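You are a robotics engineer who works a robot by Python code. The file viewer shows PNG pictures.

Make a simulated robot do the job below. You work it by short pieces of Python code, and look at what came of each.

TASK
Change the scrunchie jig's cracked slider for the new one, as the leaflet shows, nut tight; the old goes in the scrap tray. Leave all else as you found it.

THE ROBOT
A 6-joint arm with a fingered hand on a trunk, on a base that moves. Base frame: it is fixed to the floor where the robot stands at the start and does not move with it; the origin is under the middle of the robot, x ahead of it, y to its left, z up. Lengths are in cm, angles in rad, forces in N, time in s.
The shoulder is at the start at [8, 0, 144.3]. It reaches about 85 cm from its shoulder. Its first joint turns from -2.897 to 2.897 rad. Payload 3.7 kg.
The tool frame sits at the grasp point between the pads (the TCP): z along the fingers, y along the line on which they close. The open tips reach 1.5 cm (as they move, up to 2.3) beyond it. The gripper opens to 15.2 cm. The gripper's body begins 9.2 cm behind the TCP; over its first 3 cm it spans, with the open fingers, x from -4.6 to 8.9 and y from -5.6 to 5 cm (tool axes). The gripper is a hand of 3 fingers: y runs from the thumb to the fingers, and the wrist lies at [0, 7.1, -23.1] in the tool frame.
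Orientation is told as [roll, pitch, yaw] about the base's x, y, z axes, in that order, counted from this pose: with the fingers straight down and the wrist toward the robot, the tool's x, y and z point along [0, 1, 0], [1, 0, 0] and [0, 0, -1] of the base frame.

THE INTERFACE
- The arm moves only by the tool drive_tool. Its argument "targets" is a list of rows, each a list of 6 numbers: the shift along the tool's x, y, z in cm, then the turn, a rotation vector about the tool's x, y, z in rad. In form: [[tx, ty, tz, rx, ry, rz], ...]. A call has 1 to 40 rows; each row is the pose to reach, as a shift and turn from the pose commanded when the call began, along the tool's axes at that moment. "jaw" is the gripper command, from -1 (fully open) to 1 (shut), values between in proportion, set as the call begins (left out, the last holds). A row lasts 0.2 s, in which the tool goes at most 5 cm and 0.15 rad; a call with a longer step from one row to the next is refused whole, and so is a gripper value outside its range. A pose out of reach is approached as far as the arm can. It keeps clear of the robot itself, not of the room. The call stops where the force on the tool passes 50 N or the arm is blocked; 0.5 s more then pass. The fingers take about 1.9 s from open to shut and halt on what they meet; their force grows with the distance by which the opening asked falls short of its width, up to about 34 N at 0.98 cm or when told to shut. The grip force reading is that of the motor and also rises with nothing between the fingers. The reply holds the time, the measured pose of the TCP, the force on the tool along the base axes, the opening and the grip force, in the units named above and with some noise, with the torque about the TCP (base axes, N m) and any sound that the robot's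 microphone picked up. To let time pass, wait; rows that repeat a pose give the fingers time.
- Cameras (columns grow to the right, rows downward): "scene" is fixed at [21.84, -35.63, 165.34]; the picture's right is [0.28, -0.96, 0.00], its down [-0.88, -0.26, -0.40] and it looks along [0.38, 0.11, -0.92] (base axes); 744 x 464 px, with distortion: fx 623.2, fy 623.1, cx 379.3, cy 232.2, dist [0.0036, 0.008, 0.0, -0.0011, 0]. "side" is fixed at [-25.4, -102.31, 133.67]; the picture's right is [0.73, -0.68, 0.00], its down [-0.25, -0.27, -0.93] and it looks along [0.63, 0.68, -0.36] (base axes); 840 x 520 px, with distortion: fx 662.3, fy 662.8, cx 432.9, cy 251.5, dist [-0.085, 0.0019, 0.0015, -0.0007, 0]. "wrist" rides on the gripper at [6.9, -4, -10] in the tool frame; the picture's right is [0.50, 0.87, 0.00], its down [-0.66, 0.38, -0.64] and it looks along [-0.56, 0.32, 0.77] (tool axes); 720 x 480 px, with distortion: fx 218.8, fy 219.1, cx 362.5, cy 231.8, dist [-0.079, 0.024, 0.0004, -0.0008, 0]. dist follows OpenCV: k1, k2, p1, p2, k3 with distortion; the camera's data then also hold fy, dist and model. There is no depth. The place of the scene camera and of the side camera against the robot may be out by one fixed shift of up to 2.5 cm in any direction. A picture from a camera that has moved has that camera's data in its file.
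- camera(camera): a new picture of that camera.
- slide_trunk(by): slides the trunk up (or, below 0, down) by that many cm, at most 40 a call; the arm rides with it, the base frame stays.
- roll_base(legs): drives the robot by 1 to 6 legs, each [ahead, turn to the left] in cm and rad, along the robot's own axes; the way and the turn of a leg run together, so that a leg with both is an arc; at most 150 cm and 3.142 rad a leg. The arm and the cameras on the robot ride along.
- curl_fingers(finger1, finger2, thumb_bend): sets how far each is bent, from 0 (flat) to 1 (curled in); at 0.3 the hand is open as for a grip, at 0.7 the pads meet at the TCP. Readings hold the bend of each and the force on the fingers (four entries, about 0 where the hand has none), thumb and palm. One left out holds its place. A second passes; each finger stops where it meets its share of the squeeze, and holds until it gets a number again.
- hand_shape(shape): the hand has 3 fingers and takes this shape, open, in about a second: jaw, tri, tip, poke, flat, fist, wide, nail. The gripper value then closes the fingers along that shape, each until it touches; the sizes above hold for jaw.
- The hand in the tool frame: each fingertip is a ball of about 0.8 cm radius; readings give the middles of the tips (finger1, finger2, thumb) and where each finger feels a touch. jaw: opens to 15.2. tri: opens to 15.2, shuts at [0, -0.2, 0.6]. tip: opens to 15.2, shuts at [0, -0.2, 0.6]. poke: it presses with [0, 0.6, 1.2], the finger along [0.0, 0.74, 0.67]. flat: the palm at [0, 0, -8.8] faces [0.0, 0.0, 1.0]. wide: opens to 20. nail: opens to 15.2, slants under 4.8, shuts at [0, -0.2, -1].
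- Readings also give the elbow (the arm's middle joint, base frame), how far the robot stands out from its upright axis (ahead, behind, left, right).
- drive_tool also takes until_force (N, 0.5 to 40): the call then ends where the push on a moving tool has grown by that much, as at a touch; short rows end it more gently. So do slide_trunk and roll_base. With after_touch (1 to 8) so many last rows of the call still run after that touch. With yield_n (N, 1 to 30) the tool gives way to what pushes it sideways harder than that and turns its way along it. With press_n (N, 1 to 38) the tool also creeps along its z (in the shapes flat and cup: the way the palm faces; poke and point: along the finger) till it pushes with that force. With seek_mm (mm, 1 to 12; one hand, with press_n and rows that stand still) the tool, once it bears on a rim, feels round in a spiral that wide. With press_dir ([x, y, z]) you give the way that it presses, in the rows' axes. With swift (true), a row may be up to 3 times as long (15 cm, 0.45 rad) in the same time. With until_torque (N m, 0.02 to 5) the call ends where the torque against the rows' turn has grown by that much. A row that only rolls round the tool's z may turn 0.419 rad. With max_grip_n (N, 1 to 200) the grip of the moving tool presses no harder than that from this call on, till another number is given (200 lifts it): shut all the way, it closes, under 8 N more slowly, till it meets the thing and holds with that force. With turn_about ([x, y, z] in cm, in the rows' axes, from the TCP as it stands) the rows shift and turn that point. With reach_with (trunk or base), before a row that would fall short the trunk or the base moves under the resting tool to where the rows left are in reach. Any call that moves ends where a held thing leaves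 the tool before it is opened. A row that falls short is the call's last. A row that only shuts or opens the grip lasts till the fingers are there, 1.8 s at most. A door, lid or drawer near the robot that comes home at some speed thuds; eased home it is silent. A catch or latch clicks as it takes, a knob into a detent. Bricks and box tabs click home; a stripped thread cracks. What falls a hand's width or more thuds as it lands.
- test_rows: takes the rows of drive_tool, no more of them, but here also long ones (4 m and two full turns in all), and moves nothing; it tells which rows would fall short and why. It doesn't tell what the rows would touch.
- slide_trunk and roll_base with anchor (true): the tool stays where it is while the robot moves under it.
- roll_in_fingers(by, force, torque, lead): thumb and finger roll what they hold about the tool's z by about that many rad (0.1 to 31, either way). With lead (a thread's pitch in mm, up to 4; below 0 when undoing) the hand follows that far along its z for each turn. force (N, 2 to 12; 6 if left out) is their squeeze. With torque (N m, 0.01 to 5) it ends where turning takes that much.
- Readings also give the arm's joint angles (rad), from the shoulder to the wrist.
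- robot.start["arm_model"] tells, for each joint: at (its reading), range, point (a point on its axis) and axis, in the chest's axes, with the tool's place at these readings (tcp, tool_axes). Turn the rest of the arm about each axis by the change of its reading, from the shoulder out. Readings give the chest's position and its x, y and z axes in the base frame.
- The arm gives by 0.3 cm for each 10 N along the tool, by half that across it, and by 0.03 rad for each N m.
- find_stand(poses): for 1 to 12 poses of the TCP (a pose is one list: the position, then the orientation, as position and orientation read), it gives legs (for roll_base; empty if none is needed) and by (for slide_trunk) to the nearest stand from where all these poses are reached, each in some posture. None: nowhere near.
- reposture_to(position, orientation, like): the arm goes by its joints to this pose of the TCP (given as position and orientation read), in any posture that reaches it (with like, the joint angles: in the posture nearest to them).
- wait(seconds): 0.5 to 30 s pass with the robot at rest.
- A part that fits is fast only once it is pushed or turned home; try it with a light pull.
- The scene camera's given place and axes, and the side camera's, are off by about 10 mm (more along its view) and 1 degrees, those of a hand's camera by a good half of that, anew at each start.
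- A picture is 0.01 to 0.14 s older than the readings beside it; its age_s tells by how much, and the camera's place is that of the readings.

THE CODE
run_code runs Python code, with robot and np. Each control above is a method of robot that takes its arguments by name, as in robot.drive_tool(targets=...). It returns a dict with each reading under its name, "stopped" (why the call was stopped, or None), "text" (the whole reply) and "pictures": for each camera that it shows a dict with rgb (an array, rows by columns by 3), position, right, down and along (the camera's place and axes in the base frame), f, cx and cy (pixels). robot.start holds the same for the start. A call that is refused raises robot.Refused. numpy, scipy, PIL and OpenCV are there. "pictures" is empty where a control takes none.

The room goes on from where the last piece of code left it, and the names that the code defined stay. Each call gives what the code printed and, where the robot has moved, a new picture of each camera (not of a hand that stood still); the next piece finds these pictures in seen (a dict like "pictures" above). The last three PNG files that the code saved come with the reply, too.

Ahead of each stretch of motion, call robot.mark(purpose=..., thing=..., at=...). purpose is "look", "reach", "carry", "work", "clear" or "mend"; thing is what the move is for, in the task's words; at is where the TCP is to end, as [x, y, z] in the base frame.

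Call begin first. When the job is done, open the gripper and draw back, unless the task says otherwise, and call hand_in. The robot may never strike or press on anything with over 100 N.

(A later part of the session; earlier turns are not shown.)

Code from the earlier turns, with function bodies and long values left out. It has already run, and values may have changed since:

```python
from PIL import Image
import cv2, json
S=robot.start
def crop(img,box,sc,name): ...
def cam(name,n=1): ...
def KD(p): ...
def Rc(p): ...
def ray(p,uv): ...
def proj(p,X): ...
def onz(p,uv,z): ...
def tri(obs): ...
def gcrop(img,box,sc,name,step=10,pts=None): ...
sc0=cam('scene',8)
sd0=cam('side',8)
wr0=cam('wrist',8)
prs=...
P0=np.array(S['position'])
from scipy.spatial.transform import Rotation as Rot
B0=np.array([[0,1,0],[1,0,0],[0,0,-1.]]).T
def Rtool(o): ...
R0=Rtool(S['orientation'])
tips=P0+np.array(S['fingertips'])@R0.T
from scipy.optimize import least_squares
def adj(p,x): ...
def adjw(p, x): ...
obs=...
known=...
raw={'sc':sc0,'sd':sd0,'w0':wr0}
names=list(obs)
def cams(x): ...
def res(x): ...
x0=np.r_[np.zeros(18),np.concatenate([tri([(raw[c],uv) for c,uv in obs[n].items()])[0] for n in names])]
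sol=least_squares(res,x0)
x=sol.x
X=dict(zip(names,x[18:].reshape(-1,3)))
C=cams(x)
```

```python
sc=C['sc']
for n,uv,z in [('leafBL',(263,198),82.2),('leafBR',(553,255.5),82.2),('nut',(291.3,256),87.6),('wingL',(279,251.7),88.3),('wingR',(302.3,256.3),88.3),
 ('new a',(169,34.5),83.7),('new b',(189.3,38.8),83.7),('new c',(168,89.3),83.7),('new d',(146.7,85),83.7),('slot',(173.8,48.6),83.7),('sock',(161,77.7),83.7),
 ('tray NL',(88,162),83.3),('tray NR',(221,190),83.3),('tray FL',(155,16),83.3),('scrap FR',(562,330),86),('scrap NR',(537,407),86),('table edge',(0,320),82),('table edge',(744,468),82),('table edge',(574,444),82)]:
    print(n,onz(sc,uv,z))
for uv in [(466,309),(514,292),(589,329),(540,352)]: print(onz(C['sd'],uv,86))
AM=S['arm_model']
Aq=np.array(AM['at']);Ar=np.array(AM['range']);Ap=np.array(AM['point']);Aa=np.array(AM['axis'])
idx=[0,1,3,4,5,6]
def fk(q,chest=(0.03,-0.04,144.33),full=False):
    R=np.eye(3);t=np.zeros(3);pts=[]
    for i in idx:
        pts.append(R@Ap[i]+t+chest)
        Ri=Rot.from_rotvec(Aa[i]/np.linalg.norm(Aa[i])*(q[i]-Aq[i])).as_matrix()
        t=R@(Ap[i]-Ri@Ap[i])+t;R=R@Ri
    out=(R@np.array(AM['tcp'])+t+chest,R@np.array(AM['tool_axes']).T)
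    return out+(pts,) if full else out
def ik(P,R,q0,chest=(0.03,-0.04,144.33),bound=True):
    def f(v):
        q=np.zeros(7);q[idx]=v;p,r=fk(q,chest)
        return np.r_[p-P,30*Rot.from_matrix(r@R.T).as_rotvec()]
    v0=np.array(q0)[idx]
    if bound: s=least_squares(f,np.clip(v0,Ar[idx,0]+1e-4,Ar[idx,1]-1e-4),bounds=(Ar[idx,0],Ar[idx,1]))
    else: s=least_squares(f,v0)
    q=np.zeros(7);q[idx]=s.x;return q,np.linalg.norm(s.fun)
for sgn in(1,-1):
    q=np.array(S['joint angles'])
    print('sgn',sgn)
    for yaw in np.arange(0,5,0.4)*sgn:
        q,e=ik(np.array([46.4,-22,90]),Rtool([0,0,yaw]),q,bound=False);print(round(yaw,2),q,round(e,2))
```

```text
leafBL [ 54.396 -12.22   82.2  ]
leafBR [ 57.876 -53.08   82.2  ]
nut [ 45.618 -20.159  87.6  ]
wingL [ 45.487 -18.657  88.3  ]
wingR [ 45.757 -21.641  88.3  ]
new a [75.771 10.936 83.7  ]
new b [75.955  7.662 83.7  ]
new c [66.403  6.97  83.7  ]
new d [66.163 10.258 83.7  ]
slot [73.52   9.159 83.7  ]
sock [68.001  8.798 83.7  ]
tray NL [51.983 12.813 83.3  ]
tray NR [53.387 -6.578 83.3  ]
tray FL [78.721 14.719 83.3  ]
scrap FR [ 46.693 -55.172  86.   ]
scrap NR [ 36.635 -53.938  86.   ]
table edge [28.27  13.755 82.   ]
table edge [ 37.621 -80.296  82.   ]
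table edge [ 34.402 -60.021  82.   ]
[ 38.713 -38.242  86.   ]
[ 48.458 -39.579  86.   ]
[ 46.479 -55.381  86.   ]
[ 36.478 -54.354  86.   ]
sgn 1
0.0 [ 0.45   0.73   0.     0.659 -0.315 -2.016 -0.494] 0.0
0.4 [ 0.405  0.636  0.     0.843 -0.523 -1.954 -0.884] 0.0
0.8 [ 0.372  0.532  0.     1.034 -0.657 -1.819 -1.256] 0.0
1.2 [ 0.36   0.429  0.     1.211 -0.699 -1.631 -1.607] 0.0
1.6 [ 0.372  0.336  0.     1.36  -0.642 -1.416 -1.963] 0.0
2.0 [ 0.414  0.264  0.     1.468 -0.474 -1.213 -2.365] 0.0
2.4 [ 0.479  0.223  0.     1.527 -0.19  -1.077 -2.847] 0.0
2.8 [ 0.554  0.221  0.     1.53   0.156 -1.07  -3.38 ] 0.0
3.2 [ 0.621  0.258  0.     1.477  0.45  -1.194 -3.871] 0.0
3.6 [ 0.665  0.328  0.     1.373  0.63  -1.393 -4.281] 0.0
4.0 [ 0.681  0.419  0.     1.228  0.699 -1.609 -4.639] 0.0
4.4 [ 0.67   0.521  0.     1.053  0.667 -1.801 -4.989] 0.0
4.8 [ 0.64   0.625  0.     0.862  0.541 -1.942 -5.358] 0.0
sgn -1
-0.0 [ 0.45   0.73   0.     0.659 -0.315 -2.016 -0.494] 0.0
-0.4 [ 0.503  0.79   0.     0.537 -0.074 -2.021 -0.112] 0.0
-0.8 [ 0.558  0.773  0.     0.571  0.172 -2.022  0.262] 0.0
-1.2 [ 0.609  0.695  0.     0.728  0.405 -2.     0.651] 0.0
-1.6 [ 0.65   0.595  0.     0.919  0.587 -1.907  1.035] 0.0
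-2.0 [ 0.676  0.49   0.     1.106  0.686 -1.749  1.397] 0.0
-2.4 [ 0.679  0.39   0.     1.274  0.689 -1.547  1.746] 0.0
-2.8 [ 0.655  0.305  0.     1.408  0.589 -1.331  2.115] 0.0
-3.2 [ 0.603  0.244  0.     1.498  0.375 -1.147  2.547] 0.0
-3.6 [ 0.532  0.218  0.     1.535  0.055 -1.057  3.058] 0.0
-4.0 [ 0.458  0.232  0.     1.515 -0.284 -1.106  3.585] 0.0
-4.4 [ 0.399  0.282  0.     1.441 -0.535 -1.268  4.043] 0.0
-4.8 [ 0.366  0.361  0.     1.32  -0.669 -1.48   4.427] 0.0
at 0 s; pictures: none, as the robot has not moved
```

```python
class St: pass
st=St(); st.P=np.array(AM['tcp'])+np.array([0.0,-0.04,144.33]); st.R=Rtool([0,0,0]); st.r=S; st.log=[]
def RY(yaw): return Rtool([0,0,yaw])
def rows_of(poses):
    return [list(map(float,np.r_[st.R.T@(np.array(P)-st.P),Rot.from_matrix(st.R.T@R).as_rotvec()])) for P,R in poses]
def show(r,keys=('clock','stopped','position','orientation','contact_force','moment','grip_width','finger_force','finger forces','fingertips','joint angles','chest position')):
    print('; '.join(f"{k}={r.get(k)}" for k in keys))
    extra=[l for l in r['text'].split('\n') if l.split(':')[0] not in ('clock','position','orientation','contact_force','moment','grip_width','finger_force','shape','bend','finger forces','fingertips','joint angles','elbow','trunk travel left (down, up)','robot x, y, heading','stands out','chest position','chest axes')]
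    if extra: print('  >>',extra)
def sync(r):
    st.P=np.array(r['position'],float); st.R=Rtool(r['orientation']); st.r=r
def drive(poses,quiet=False,**kw):
    r=robot.drive_tool(targets=rows_of(poses),**kw)
    st.r=r
    P,R=poses[-1]
    if r['stopped'] or 'press_n' in kw or 'yield_n' in kw or np.linalg.norm(np.array(r['position'])-P)>0.6: sync(r)
    else: st.P=np.array(P,float); st.R=R
    if not quiet: show(r)
    return r
def path(way,vmax=3.5,wmax=0.13,nmin=2,rnd=2.0,start=None):
    # way: list of (P,R); smooth corner-rounded path with eased ends
    W=[(st.P,st.R) if start is None else start]+[(np.array(P,float),R) for P,R in way]
    dense=[];
    for (P0,R0),(P1,R1) in zip(W[:-1],W[1:]):
        rv=Rot.from_matrix(R1@R0.T).as_rotvec()
        n=max(2,int(np.ceil(max(np.linalg.norm(P1-P0)/vmax,np.linalg.norm(rv)/wmax)*40)))
        for t in np.arange(n)/n: dense.append((P0+(P1-P0)*t,Rot.from_rotvec(rv*t).as_matrix()@R0))
    dense.append(W[-1])
    Ps=np.array([d[0] for d in dense]);N=len(dense)
    k=int(rnd/vmax*40)
    if len(W)>2 and k>0:
        Q=Ps.copy()
        for i in range(N):
            kk=min(k,i,N-1-i); Q[i]=Ps[i-kk:i+kk+1].mean(0)
        Ps=Q
    L=(N-1)/40
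    n=max(nmin,int(np.ceil(L+2)))
    v=np.minimum(1,np.minimum(np.arange(n)+1,n-np.arange(n))/3.0); s=np.cumsum(v)/v.sum()
    while v.max()/v.sum()*L>1.05:
        n+=1; v=np.minimum(1,np.minimum(np.arange(n)+1,n-np.arange(n))/3.0); s=np.cumsum(v)/v.sum()
    out=[]
    for t in s:
        f=t*(N-1);i=min(int(f),N-2);a=f-i
        rv=Rot.from_matrix(dense[i+1][1]@dense[i][1].T).as_rotvec()
        out.append((Ps[i]*(1-a)+Ps[i+1]*a,Rot.from_rotvec(rv*a).as_matrix()@dense[i][1]))
    return out
def jaw_of(w): return float(np.clip(1-2*w/15.2,-1,1))
def chk(poses,q=None,chest=None):
    q=np.array(st.r['joint angles']) if q is None else q
    chest=st.r['chest position'] if chest is None else chest
    for P,R in poses:
        q,e=ik(P,R,q,chest,bound=False); print(P,Rot.from_matrix(R@B0.T).as_euler('xyz'),q[idx],round(e,2))
TH=0.084
YP=TH-2*np.pi/3
q1,e=ik(np.array([46,-25.5,99]),RY(YP),[0.67,.49,0,1.1,.68,-1.75,1.4]);print(q1,e)
q0=np.array(S['joint angles'])
for t in np.linspace(0,1,11):
    P,R=fk(q0+(q1-q0)*t); print(round(t,1),P,Rot.from_matrix(R@B0.T).as_euler('xyz'))
# reach of the new slider's pick and place poses against trunk height
for P,yaw,qq in [((71,9,83.3),TH-5*np.pi/6,[0,0,0,1,.5,-1.3,2.4]),((71,9,95),TH-5*np.pi/6,[0,0,0,1,.5,-1.3,2.4]),((46,-22.5,85.5),TH-np.pi/3,[.58,.77,0,.57,.2,-2,.4]),((46,-22.5,91),TH-np.pi/3,[.58,.77,0,.57,.2,-2,.4]),((46,-22.5,85.5),YP,q1),((36,-15,82.5),YP,q1)]:
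    print(P,yaw)
    for dz in (3,0,-3,-6,-10,-15,-20,-25,-30):
        q,e=ik(np.array(P),RY(yaw),qq,(0.03,-0.04,144.33+dz)); print('   ',dz,q[idx],round(e,2))
```

```text
[ 0.739  0.568  0.     1.311  0.741 -1.997  1.549] 6.099612837357381e-14
0.0 [ 28.434 -41.115  94.759] [ 0.     0.001 -0.001]
0.1 [ 32.068 -41.693  94.551] [-0.091 -0.129 -0.174]
0.2 [ 35.248 -41.956  94.752] [-0.132 -0.256 -0.36 ]
0.3 [ 37.918 -41.825  95.176] [-0.122 -0.364 -0.568]
0.4 [ 40.081 -41.227  95.668] [-0.07  -0.436 -0.799]
0.5 [ 41.793 -40.092  96.127] [ 0.008 -0.459 -1.045]
0.6 [ 43.132 -38.366  96.519] [ 0.082 -0.429 -1.286]
0.7 [ 44.18  -36.017  96.883] [ 0.13  -0.354 -1.506]
0.8 [ 44.996 -33.047  97.321] [ 0.134 -0.246 -1.697]
0.9 [ 45.607 -29.507  97.974] [ 0.09  -0.123 -1.862]
1.0 [ 46.  -25.5  99. ] [-0.    0.   -2.01]
(71, 9, 83.3) -2.5339938779914943
    3 [-0.096  0.817  0.236  0.788 -0.422  2.   ] 8.87
    0 [-0.094  0.856  0.236  0.72  -0.465  2.076] 7.25
    -3 [-0.093  0.898  0.236  0.66  -0.512  2.144] 5.74
    -6 [-0.091  0.942  0.236  0.608 -0.564  2.205] 4.35
    -10 [-0.089  1.004  0.236  0.55  -0.638  2.276] 2.69
    -15 [-0.088  1.084  0.236  0.492 -0.735  2.351] 0.93
    -20 [-0.087  1.044  0.513  0.399 -0.967  2.492] 0.0
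    -25 [-0.087  1.028  0.738  0.356 -1.161  2.581] 0.0
    -30 [-0.087  1.065  0.847  0.339 -1.299  2.634] 0.0
(71, 9, 95) -2.5339938779914943
    3 [-0.09   0.983  0.236  0.567 -0.614  2.254] 3.21
    0 [-0.089  1.03   0.236  0.529 -0.671  2.304] 2.05
    -3 [-0.088  1.079  0.236  0.496 -0.73   2.347] 1.03
    -6 [-0.087  1.128  0.236  0.467 -0.789  2.386] 0.13
    -10 [-0.087  1.028  0.613  0.379 -1.045  2.53 ] 0.0
    -15 [-0.087  1.037  0.783  0.349 -1.212  2.601] 0.0
    -20 [-0.087  1.085  0.87   0.335 -1.339  2.648] 0.0
    -25 [-0.087  1.157  0.905  0.329 -1.44   2.683] 0.0
    -30 [-0.087  1.249  0.894  0.326 -1.516  2.709] 0.0
(46, -22.5, 85.5) -0.9631975511965977
    3 [ 0.591  0.808  0.236  0.237 -1.655  0.316] 2.47
    0 [ 0.592  0.851  0.236  0.238 -1.725  0.329] 1.03
    -3 [ 0.592  0.795  0.463  0.25  -1.912  0.375] 0.0
    -6 [ 0.592  0.806  0.535  0.26  -2.007  0.402] 1.05
    -10 [ 0.592  0.95   0.349  0.259 -2.007  0.396] 2.98
    -15 [ 0.593  1.169  0.035  0.25  -1.951  0.374] 4.42
    -20 [ 0.586  1.237  0.035  0.261 -2.007  0.408] 5.98
    -25 [ 0.573  1.296  0.035  0.274 -2.007  0.453] 8.43
    -30 [ 0.559  1.359  0.035  0.289 -2.007  0.504] 11.18
(46, -22.5, 91) -0.9631975511965977
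    3 [ 0.592  0.834  0.358  0.245 -1.848  0.357] 0.0
    0 [ 0.592  0.79   0.556  0.26  -2.007  0.402] 0.77
    -3 [ 0.592  0.894  0.422  0.26  -2.007  0.399] 2.32
    -6 [ 0.592  1.007  0.276  0.258 -2.007  0.393] 3.55
    -10 [ 0.593  1.177  0.035  0.251 -1.962  0.377] 4.57
    -15 [ 0.585  1.243  0.035  0.262 -2.007  0.412] 6.19
    -20 [ 0.572  1.302  0.035  0.275 -2.007  0.458] 8.7
    -25 [ 0.558  1.366  0.035  0.291 -2.007  0.509] 11.45
    -30 [ 0.544  1.436  0.035  0.309 -2.007  0.566] 14.15
(46, -22.5, 85.5) -2.010395102393195
    3 [ 0.69   0.599  0.609  0.678 -1.448  1.15 ] 0.0
    0 [ 0.69   0.527  0.866  0.673 -1.593  1.266] 0.0
    -3 [ 0.69   0.496  1.039  0.68  -1.704  1.355] 0.0
    -6 [ 0.69   0.484  1.175  0.694 -1.799  1.434] 0.0
    -10 [ 0.69   0.488  1.32   0.722 -1.912  1.535] 0.0
    -15 [ 0.685  0.517  1.441  0.764 -2.007  1.653] 0.81
    -20 [ 0.67   0.559  1.489  0.796 -2.007  1.752] 3.86
    -25 [ 0.663  0.611  1.528  0.841 -2.007  1.85 ] 6.72
    -30 [ 0.664  0.677  1.552  0.903 -2.007  1.951] 9.32
(36, -15, 82.5) -2.010395102393195
    3 [ 0.708  0.128  1.253  0.669 -1.594  1.244] 0.0
    0 [ 0.708  0.103  1.404  0.675 -1.692  1.322] 0.0
    -3 [ 0.708  0.09   1.534  0.687 -1.784  1.398] 0.0
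    -6 [ 0.708  0.088  1.651  0.706 -1.872  1.473] 0.0
    -10 [ 0.708  0.101  1.787  0.743 -1.984  1.579] 0.0
    -15 [ 0.676  0.102  1.92   0.771 -2.007  1.704] 2.58
    -20 [ 0.646  0.105  2.039  0.801 -2.007  1.821] 5.65
    -25 [ 0.63   0.122  2.143  0.845 -2.007  1.933] 8.65
    -30 [ 0.633  0.16   2.225  0.918 -2.007  2.05 ] 11.56
at 0 s; pictures: none, as the robot has not moved
```

```python
YA=TH+np.pi/3
pp=path([((40,-31,96),RY(0.75)),((46.3,-25.6,95.5),RY(YA))])
chk(pp)
print(robot.test_rows(targets=rows_of(pp))['text'])
```

```text
[ 29.087 -40.535  94.801] [0.    0.    0.042] [ 0.96   0.62   1.057 -0.641 -2.01  -1.183] 0.0
[ 30.381 -39.405  94.943] [0.    0.    0.126] [ 0.919  0.594  1.109 -0.66  -2.006 -1.238] 0.0
[ 32.321 -37.709  95.156] [0.    0.    0.252] [ 0.857  0.562  1.176 -0.682 -1.993 -1.316] 0.0
[ 34.262 -36.014  95.37 ] [0.    0.    0.378] [ 0.794  0.536  1.23  -0.7   -1.976 -1.388] 0.0
[ 36.202 -34.318  95.583] [0.    0.    0.504] [ 0.732  0.516  1.273 -0.713 -1.953 -1.456] 0.0
[ 38.143 -32.623  95.796] [0.   0.   0.63] [ 0.671  0.501  1.307 -0.721 -1.926 -1.52 ] 0.0
[ 40.105 -30.914  95.946] [0.    0.    0.755] [ 0.61   0.492  1.33  -0.725 -1.893 -1.58 ] 0.0
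[ 42.159 -29.149  95.829] [0.    0.    0.881] [ 0.55   0.487  1.333 -0.724 -1.851 -1.628] 0.0
[ 44.23  -27.375  95.664] [0.    0.    1.006] [ 0.491  0.488  1.326 -0.719 -1.803 -1.674] 0.0
[ 45.61  -26.192  95.555] [0.    0.    1.089] [ 0.453  0.491  1.317 -0.714 -1.769 -1.704] 0.0
[ 46.3 -25.6  95.5] [0.    0.    1.131] [ 0.435  0.493  1.311 -0.712 -1.752 -1.719] 0.0
every row is in reach
fingertips at the last pose, as now bent (base frame): [[41.5, -18.7, 94.8], [54.7, -24.9, 94.8], [42.7, -33.2, 94.8]]
at 0 s; pictures: scene, wrist, side
```

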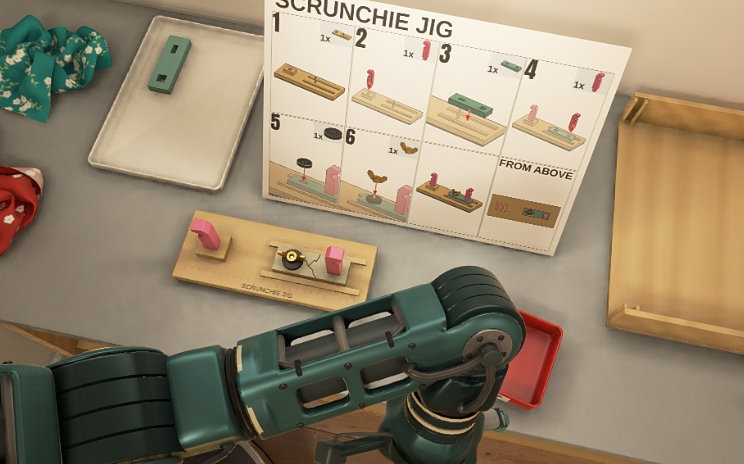

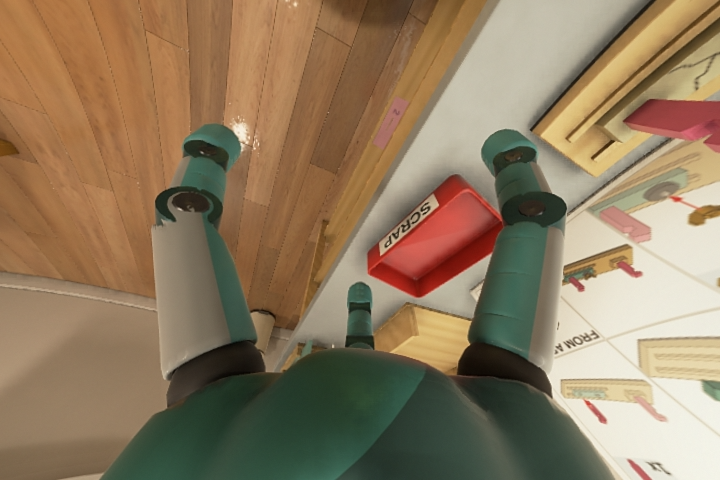

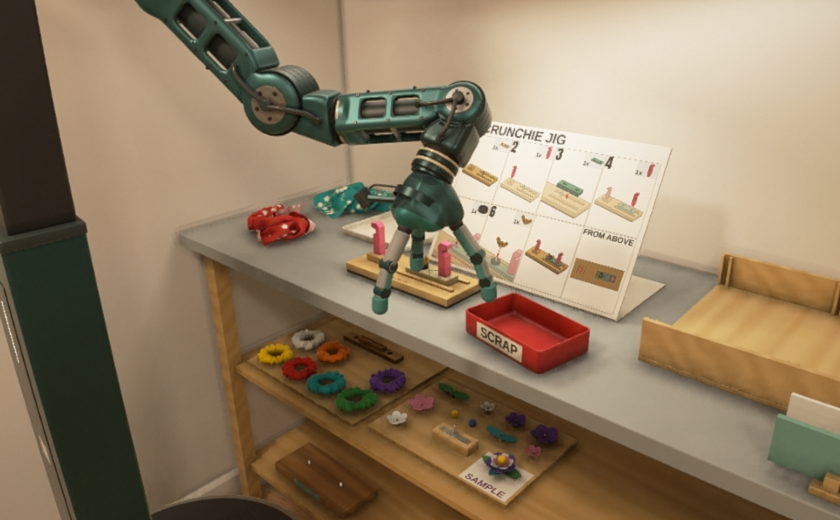

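```python
robot.mark(purpose='reach',thing="hook peg in the cracked slider",at=[46.3,-25.6,88.6])
r=robot.hand_shape(shape='tip'); show(r)
r=drive(pp,jaw=jaw_of(5.0))
shots={}
def snap(tag,n=6):
    d={c:cam(c,n) for c in('scene','side','wrist')}
    rs=[robot.camera(camera='wrist') for i in range(6)]
    d['r']=rs[-1]
    if 'position' in rs[-1]:
        d['P']=np.mean([q['position'] for q in rs],0); d['o']=np.mean([q['orientation'] for q in rs],0); d['tips']=np.mean([q['fingertips'] for q in rs],0)
    for k in('position','right','down','along'): d['wrist'][k]=np.mean([q['pictures']['wrist'][k] for q in rs],0)
    shots[tag]=d; return d
d=snap('1'); print(d['r']['text']); print(d.get('P'),d.get('o'),d.get('tips'))
gcrop(d['wrist']['rgb'],(200,40,500,280),4,'a.png',20)
```

```text
clock=0.9; stopped=None; position=[28.43, -41.11, 94.73]; orientation=[0.0, -0.001, 0.001]; contact_force=[-0.8, 0.4, 0.1]; moment=[0.01, -0.03, 0.01]; grip_width=15.18; finger_force=0.0; finger forces=[0.0, 0.1, 0.0, 0.1, 0.0, 0.0]; fingertips=[[7.27, 4.23, 0.6], [-7.29, 4.09, 0.64], [0.06, -8.4, 0.56]]; joint angles=[0.981, 0.635, 0.0, 1.026, -0.632, -2.011, -1.154]; chest position=[0.03, -0.04, 144.33]
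clock=3.6; stopped=None; position=[46.39, -25.65, 95.45]; orientation=[0.001, 0.005, 1.13]; contact_force=[0.2, 0.2, 0.4]; moment=[0.0, 0.02, -0.02]; grip_width=4.96; finger_force=0.0; finger forces=[0.0, 0.0, 0.0, 0.0, 0.0, 0.1]; fingertips=[[2.82, 1.61, 0.57], [-2.77, 1.57, 0.6], [-0.05, -3.31, 0.66]]; joint angles=[0.431, 0.497, 0.0, 1.302, -0.717, -1.751, -1.714]; chest position=[0.05, -0.03, 144.33]
  >> ["joints allow a turn about the tool's z of: [0.524, -1.222]"]
taken
None None None
at 4 s; pictures: scene, wrist, side, a.png
```

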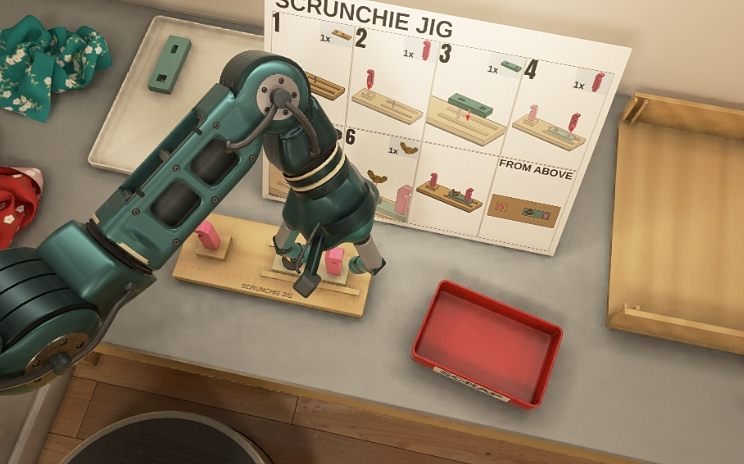

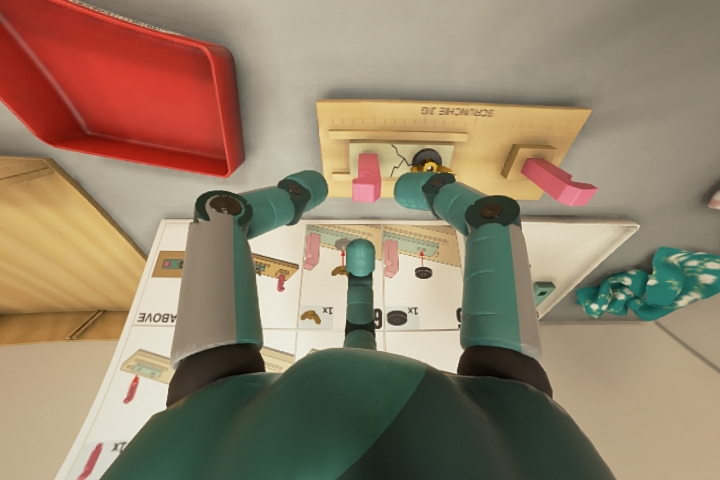

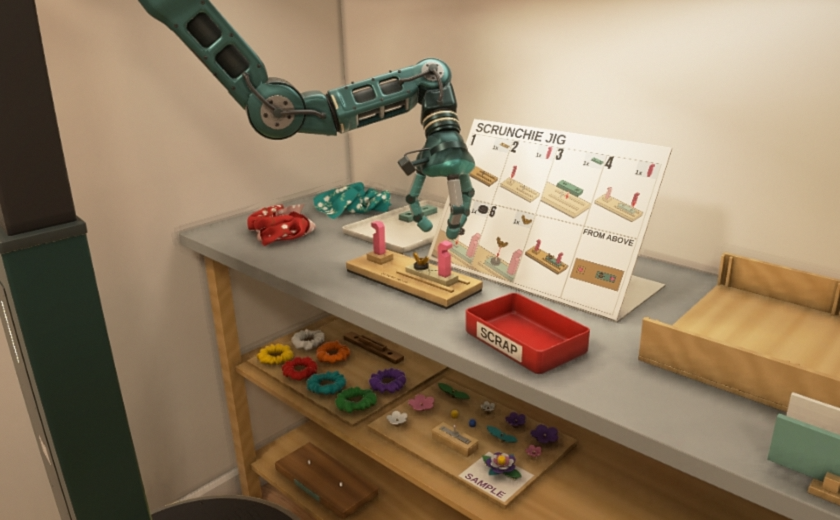

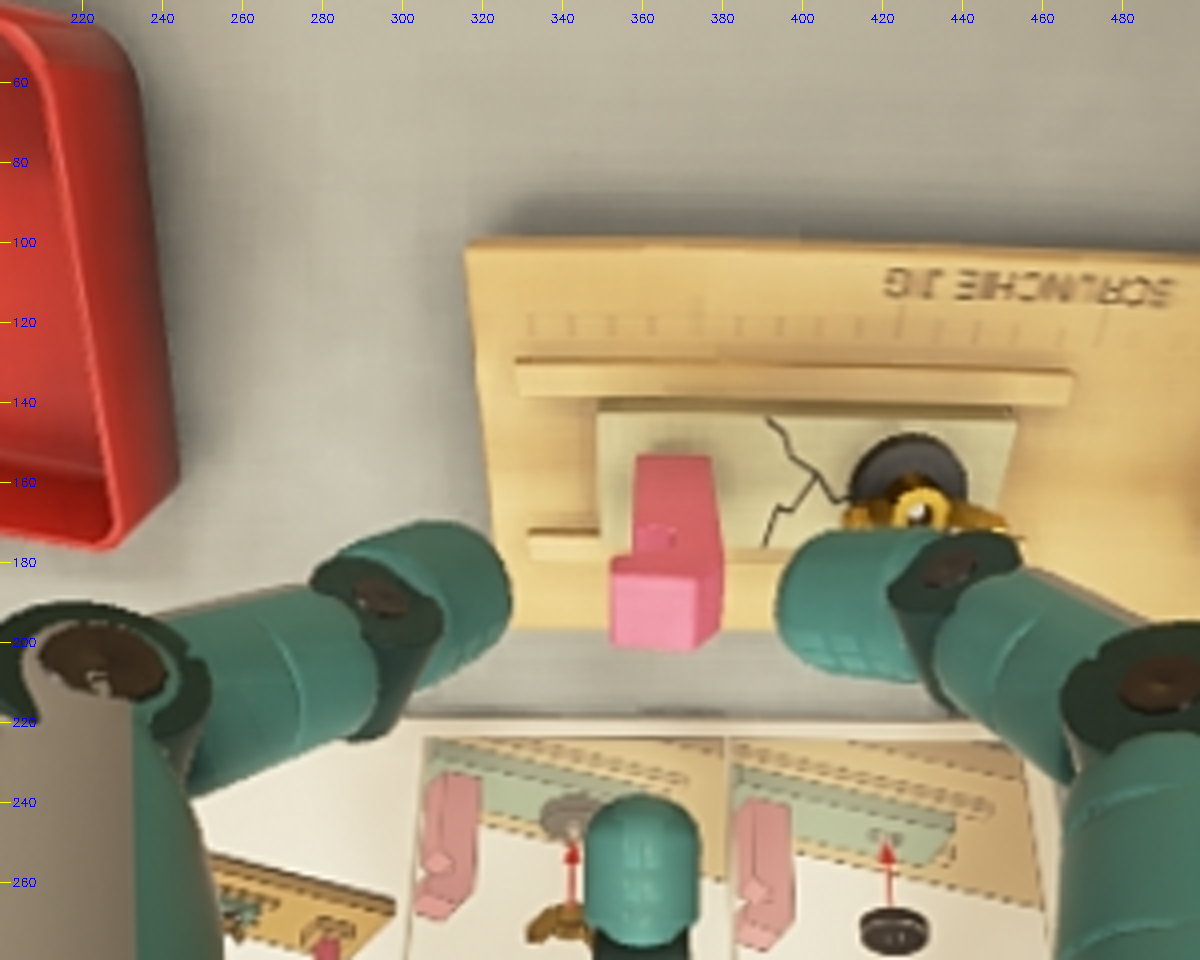

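```python
shots['1']['r']=r
print(d['wrist']['position'],d['wrist']['along'])
gcrop(d['wrist']['rgb'],(310,90,480,210),8,'a.png',10)
gcrop(d['wrist']['rgb'],(480,90,650,240),8,'b.png',10)
gcrop(d['side']['rgb'],(340,190,500,315),8,'c.png')
```

```text
[ 38.55 -26.27 105.53] [ 0.64   0.051 -0.766]
at 4 s; pictures: a.png, b.png, c.png
```

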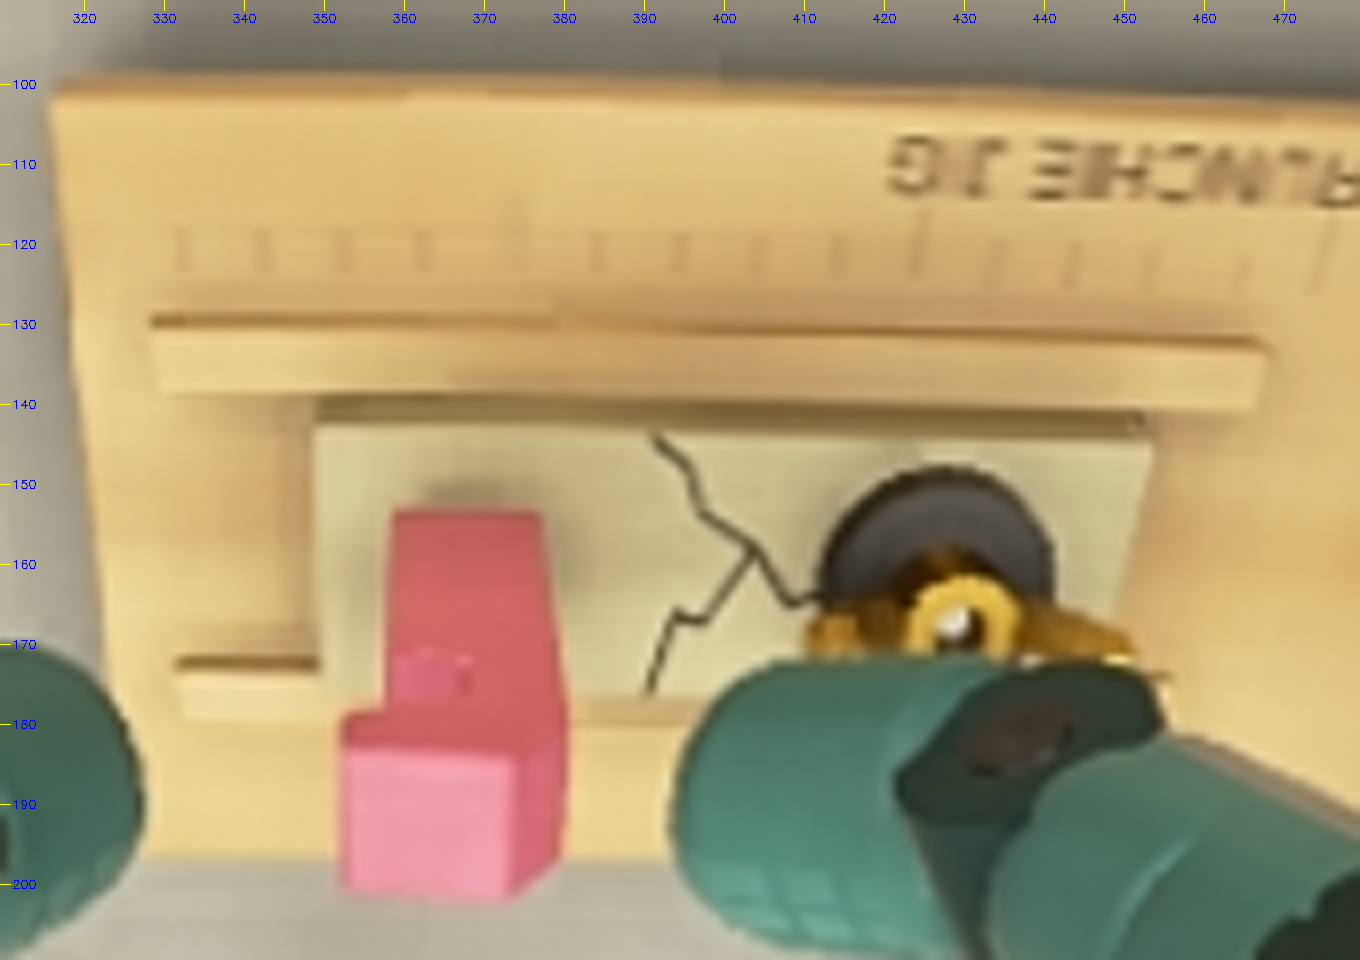

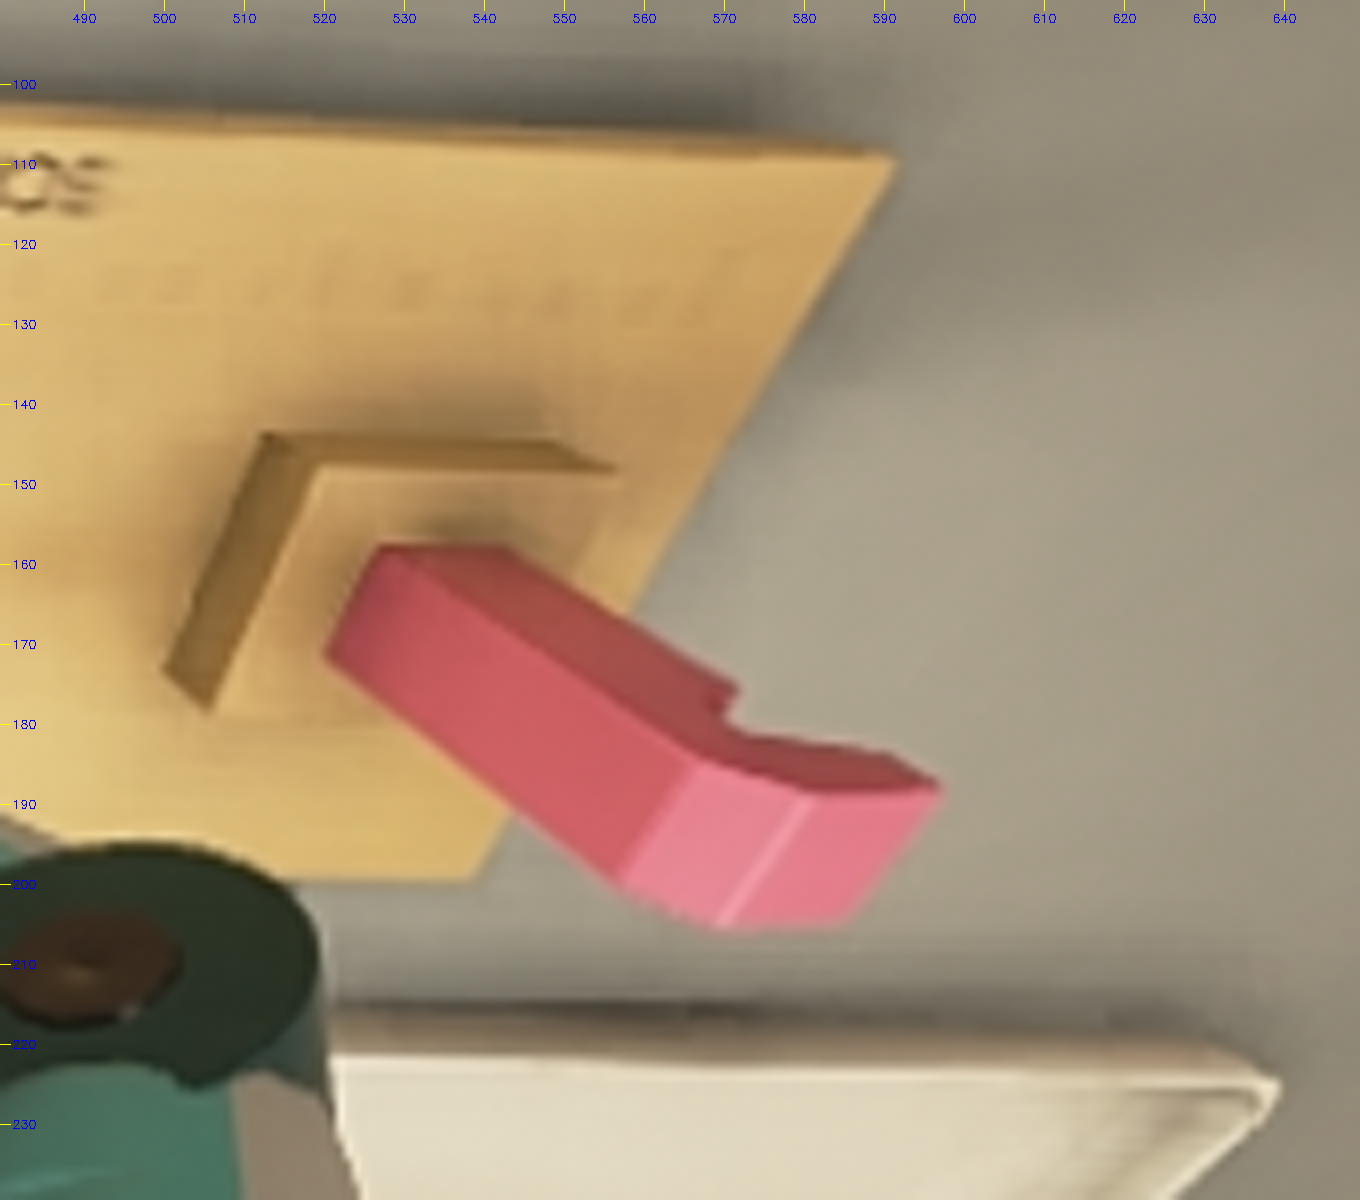

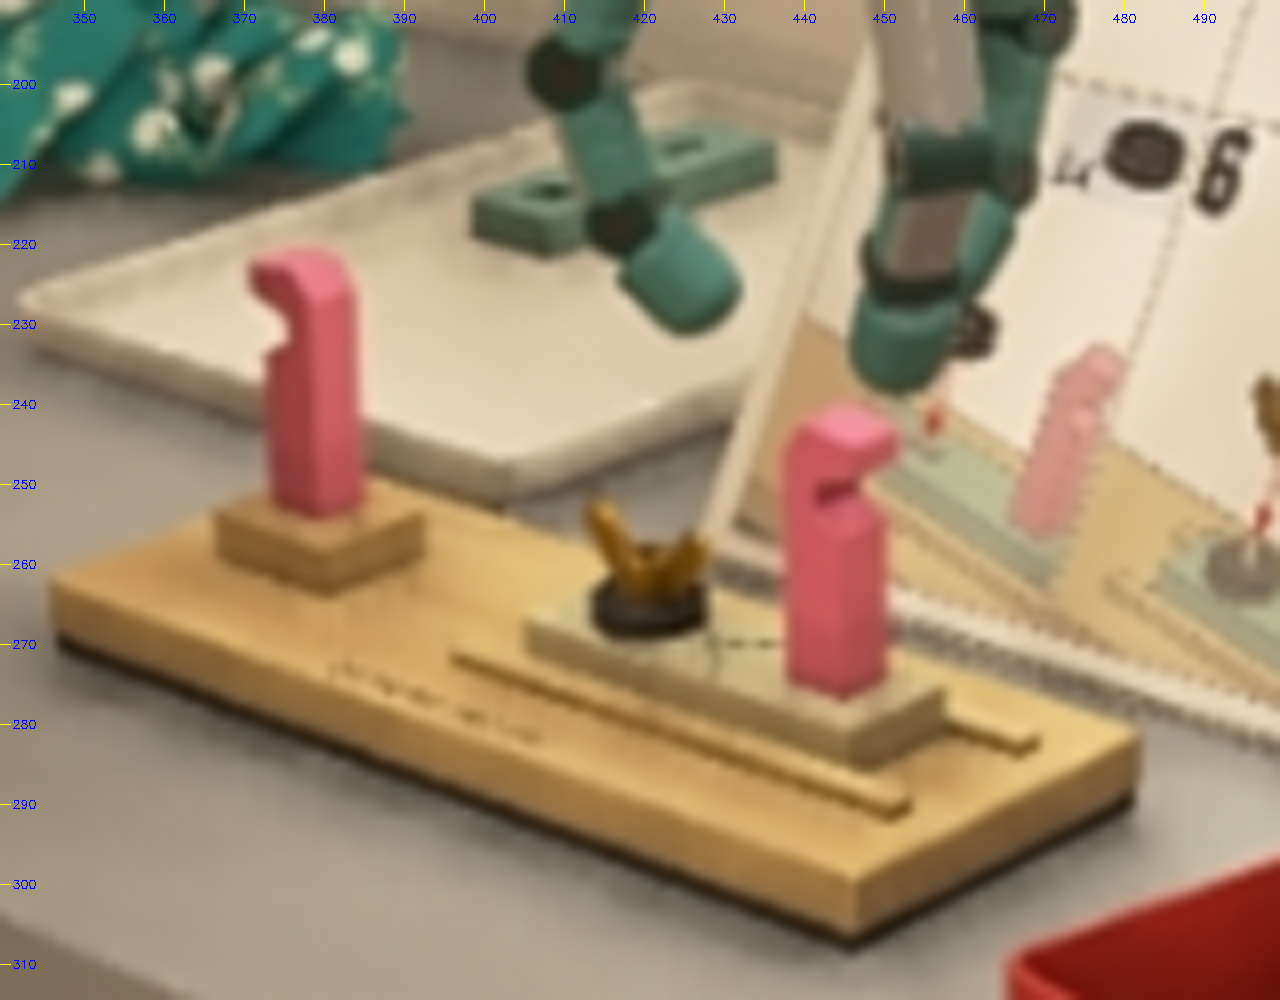

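```python
gcrop(d['scene']['rgb'],(255,215,395,325),9,'a.png',10)
gcrop(sc0['rgb'],(405,160,575,245),8,'b.png',10)
gcrop(d['wrist']['rgb'],(120,205,300,310),7,'c.png',10)
```

```text
at 4 s; pictures: a.png, b.png, c.png
```

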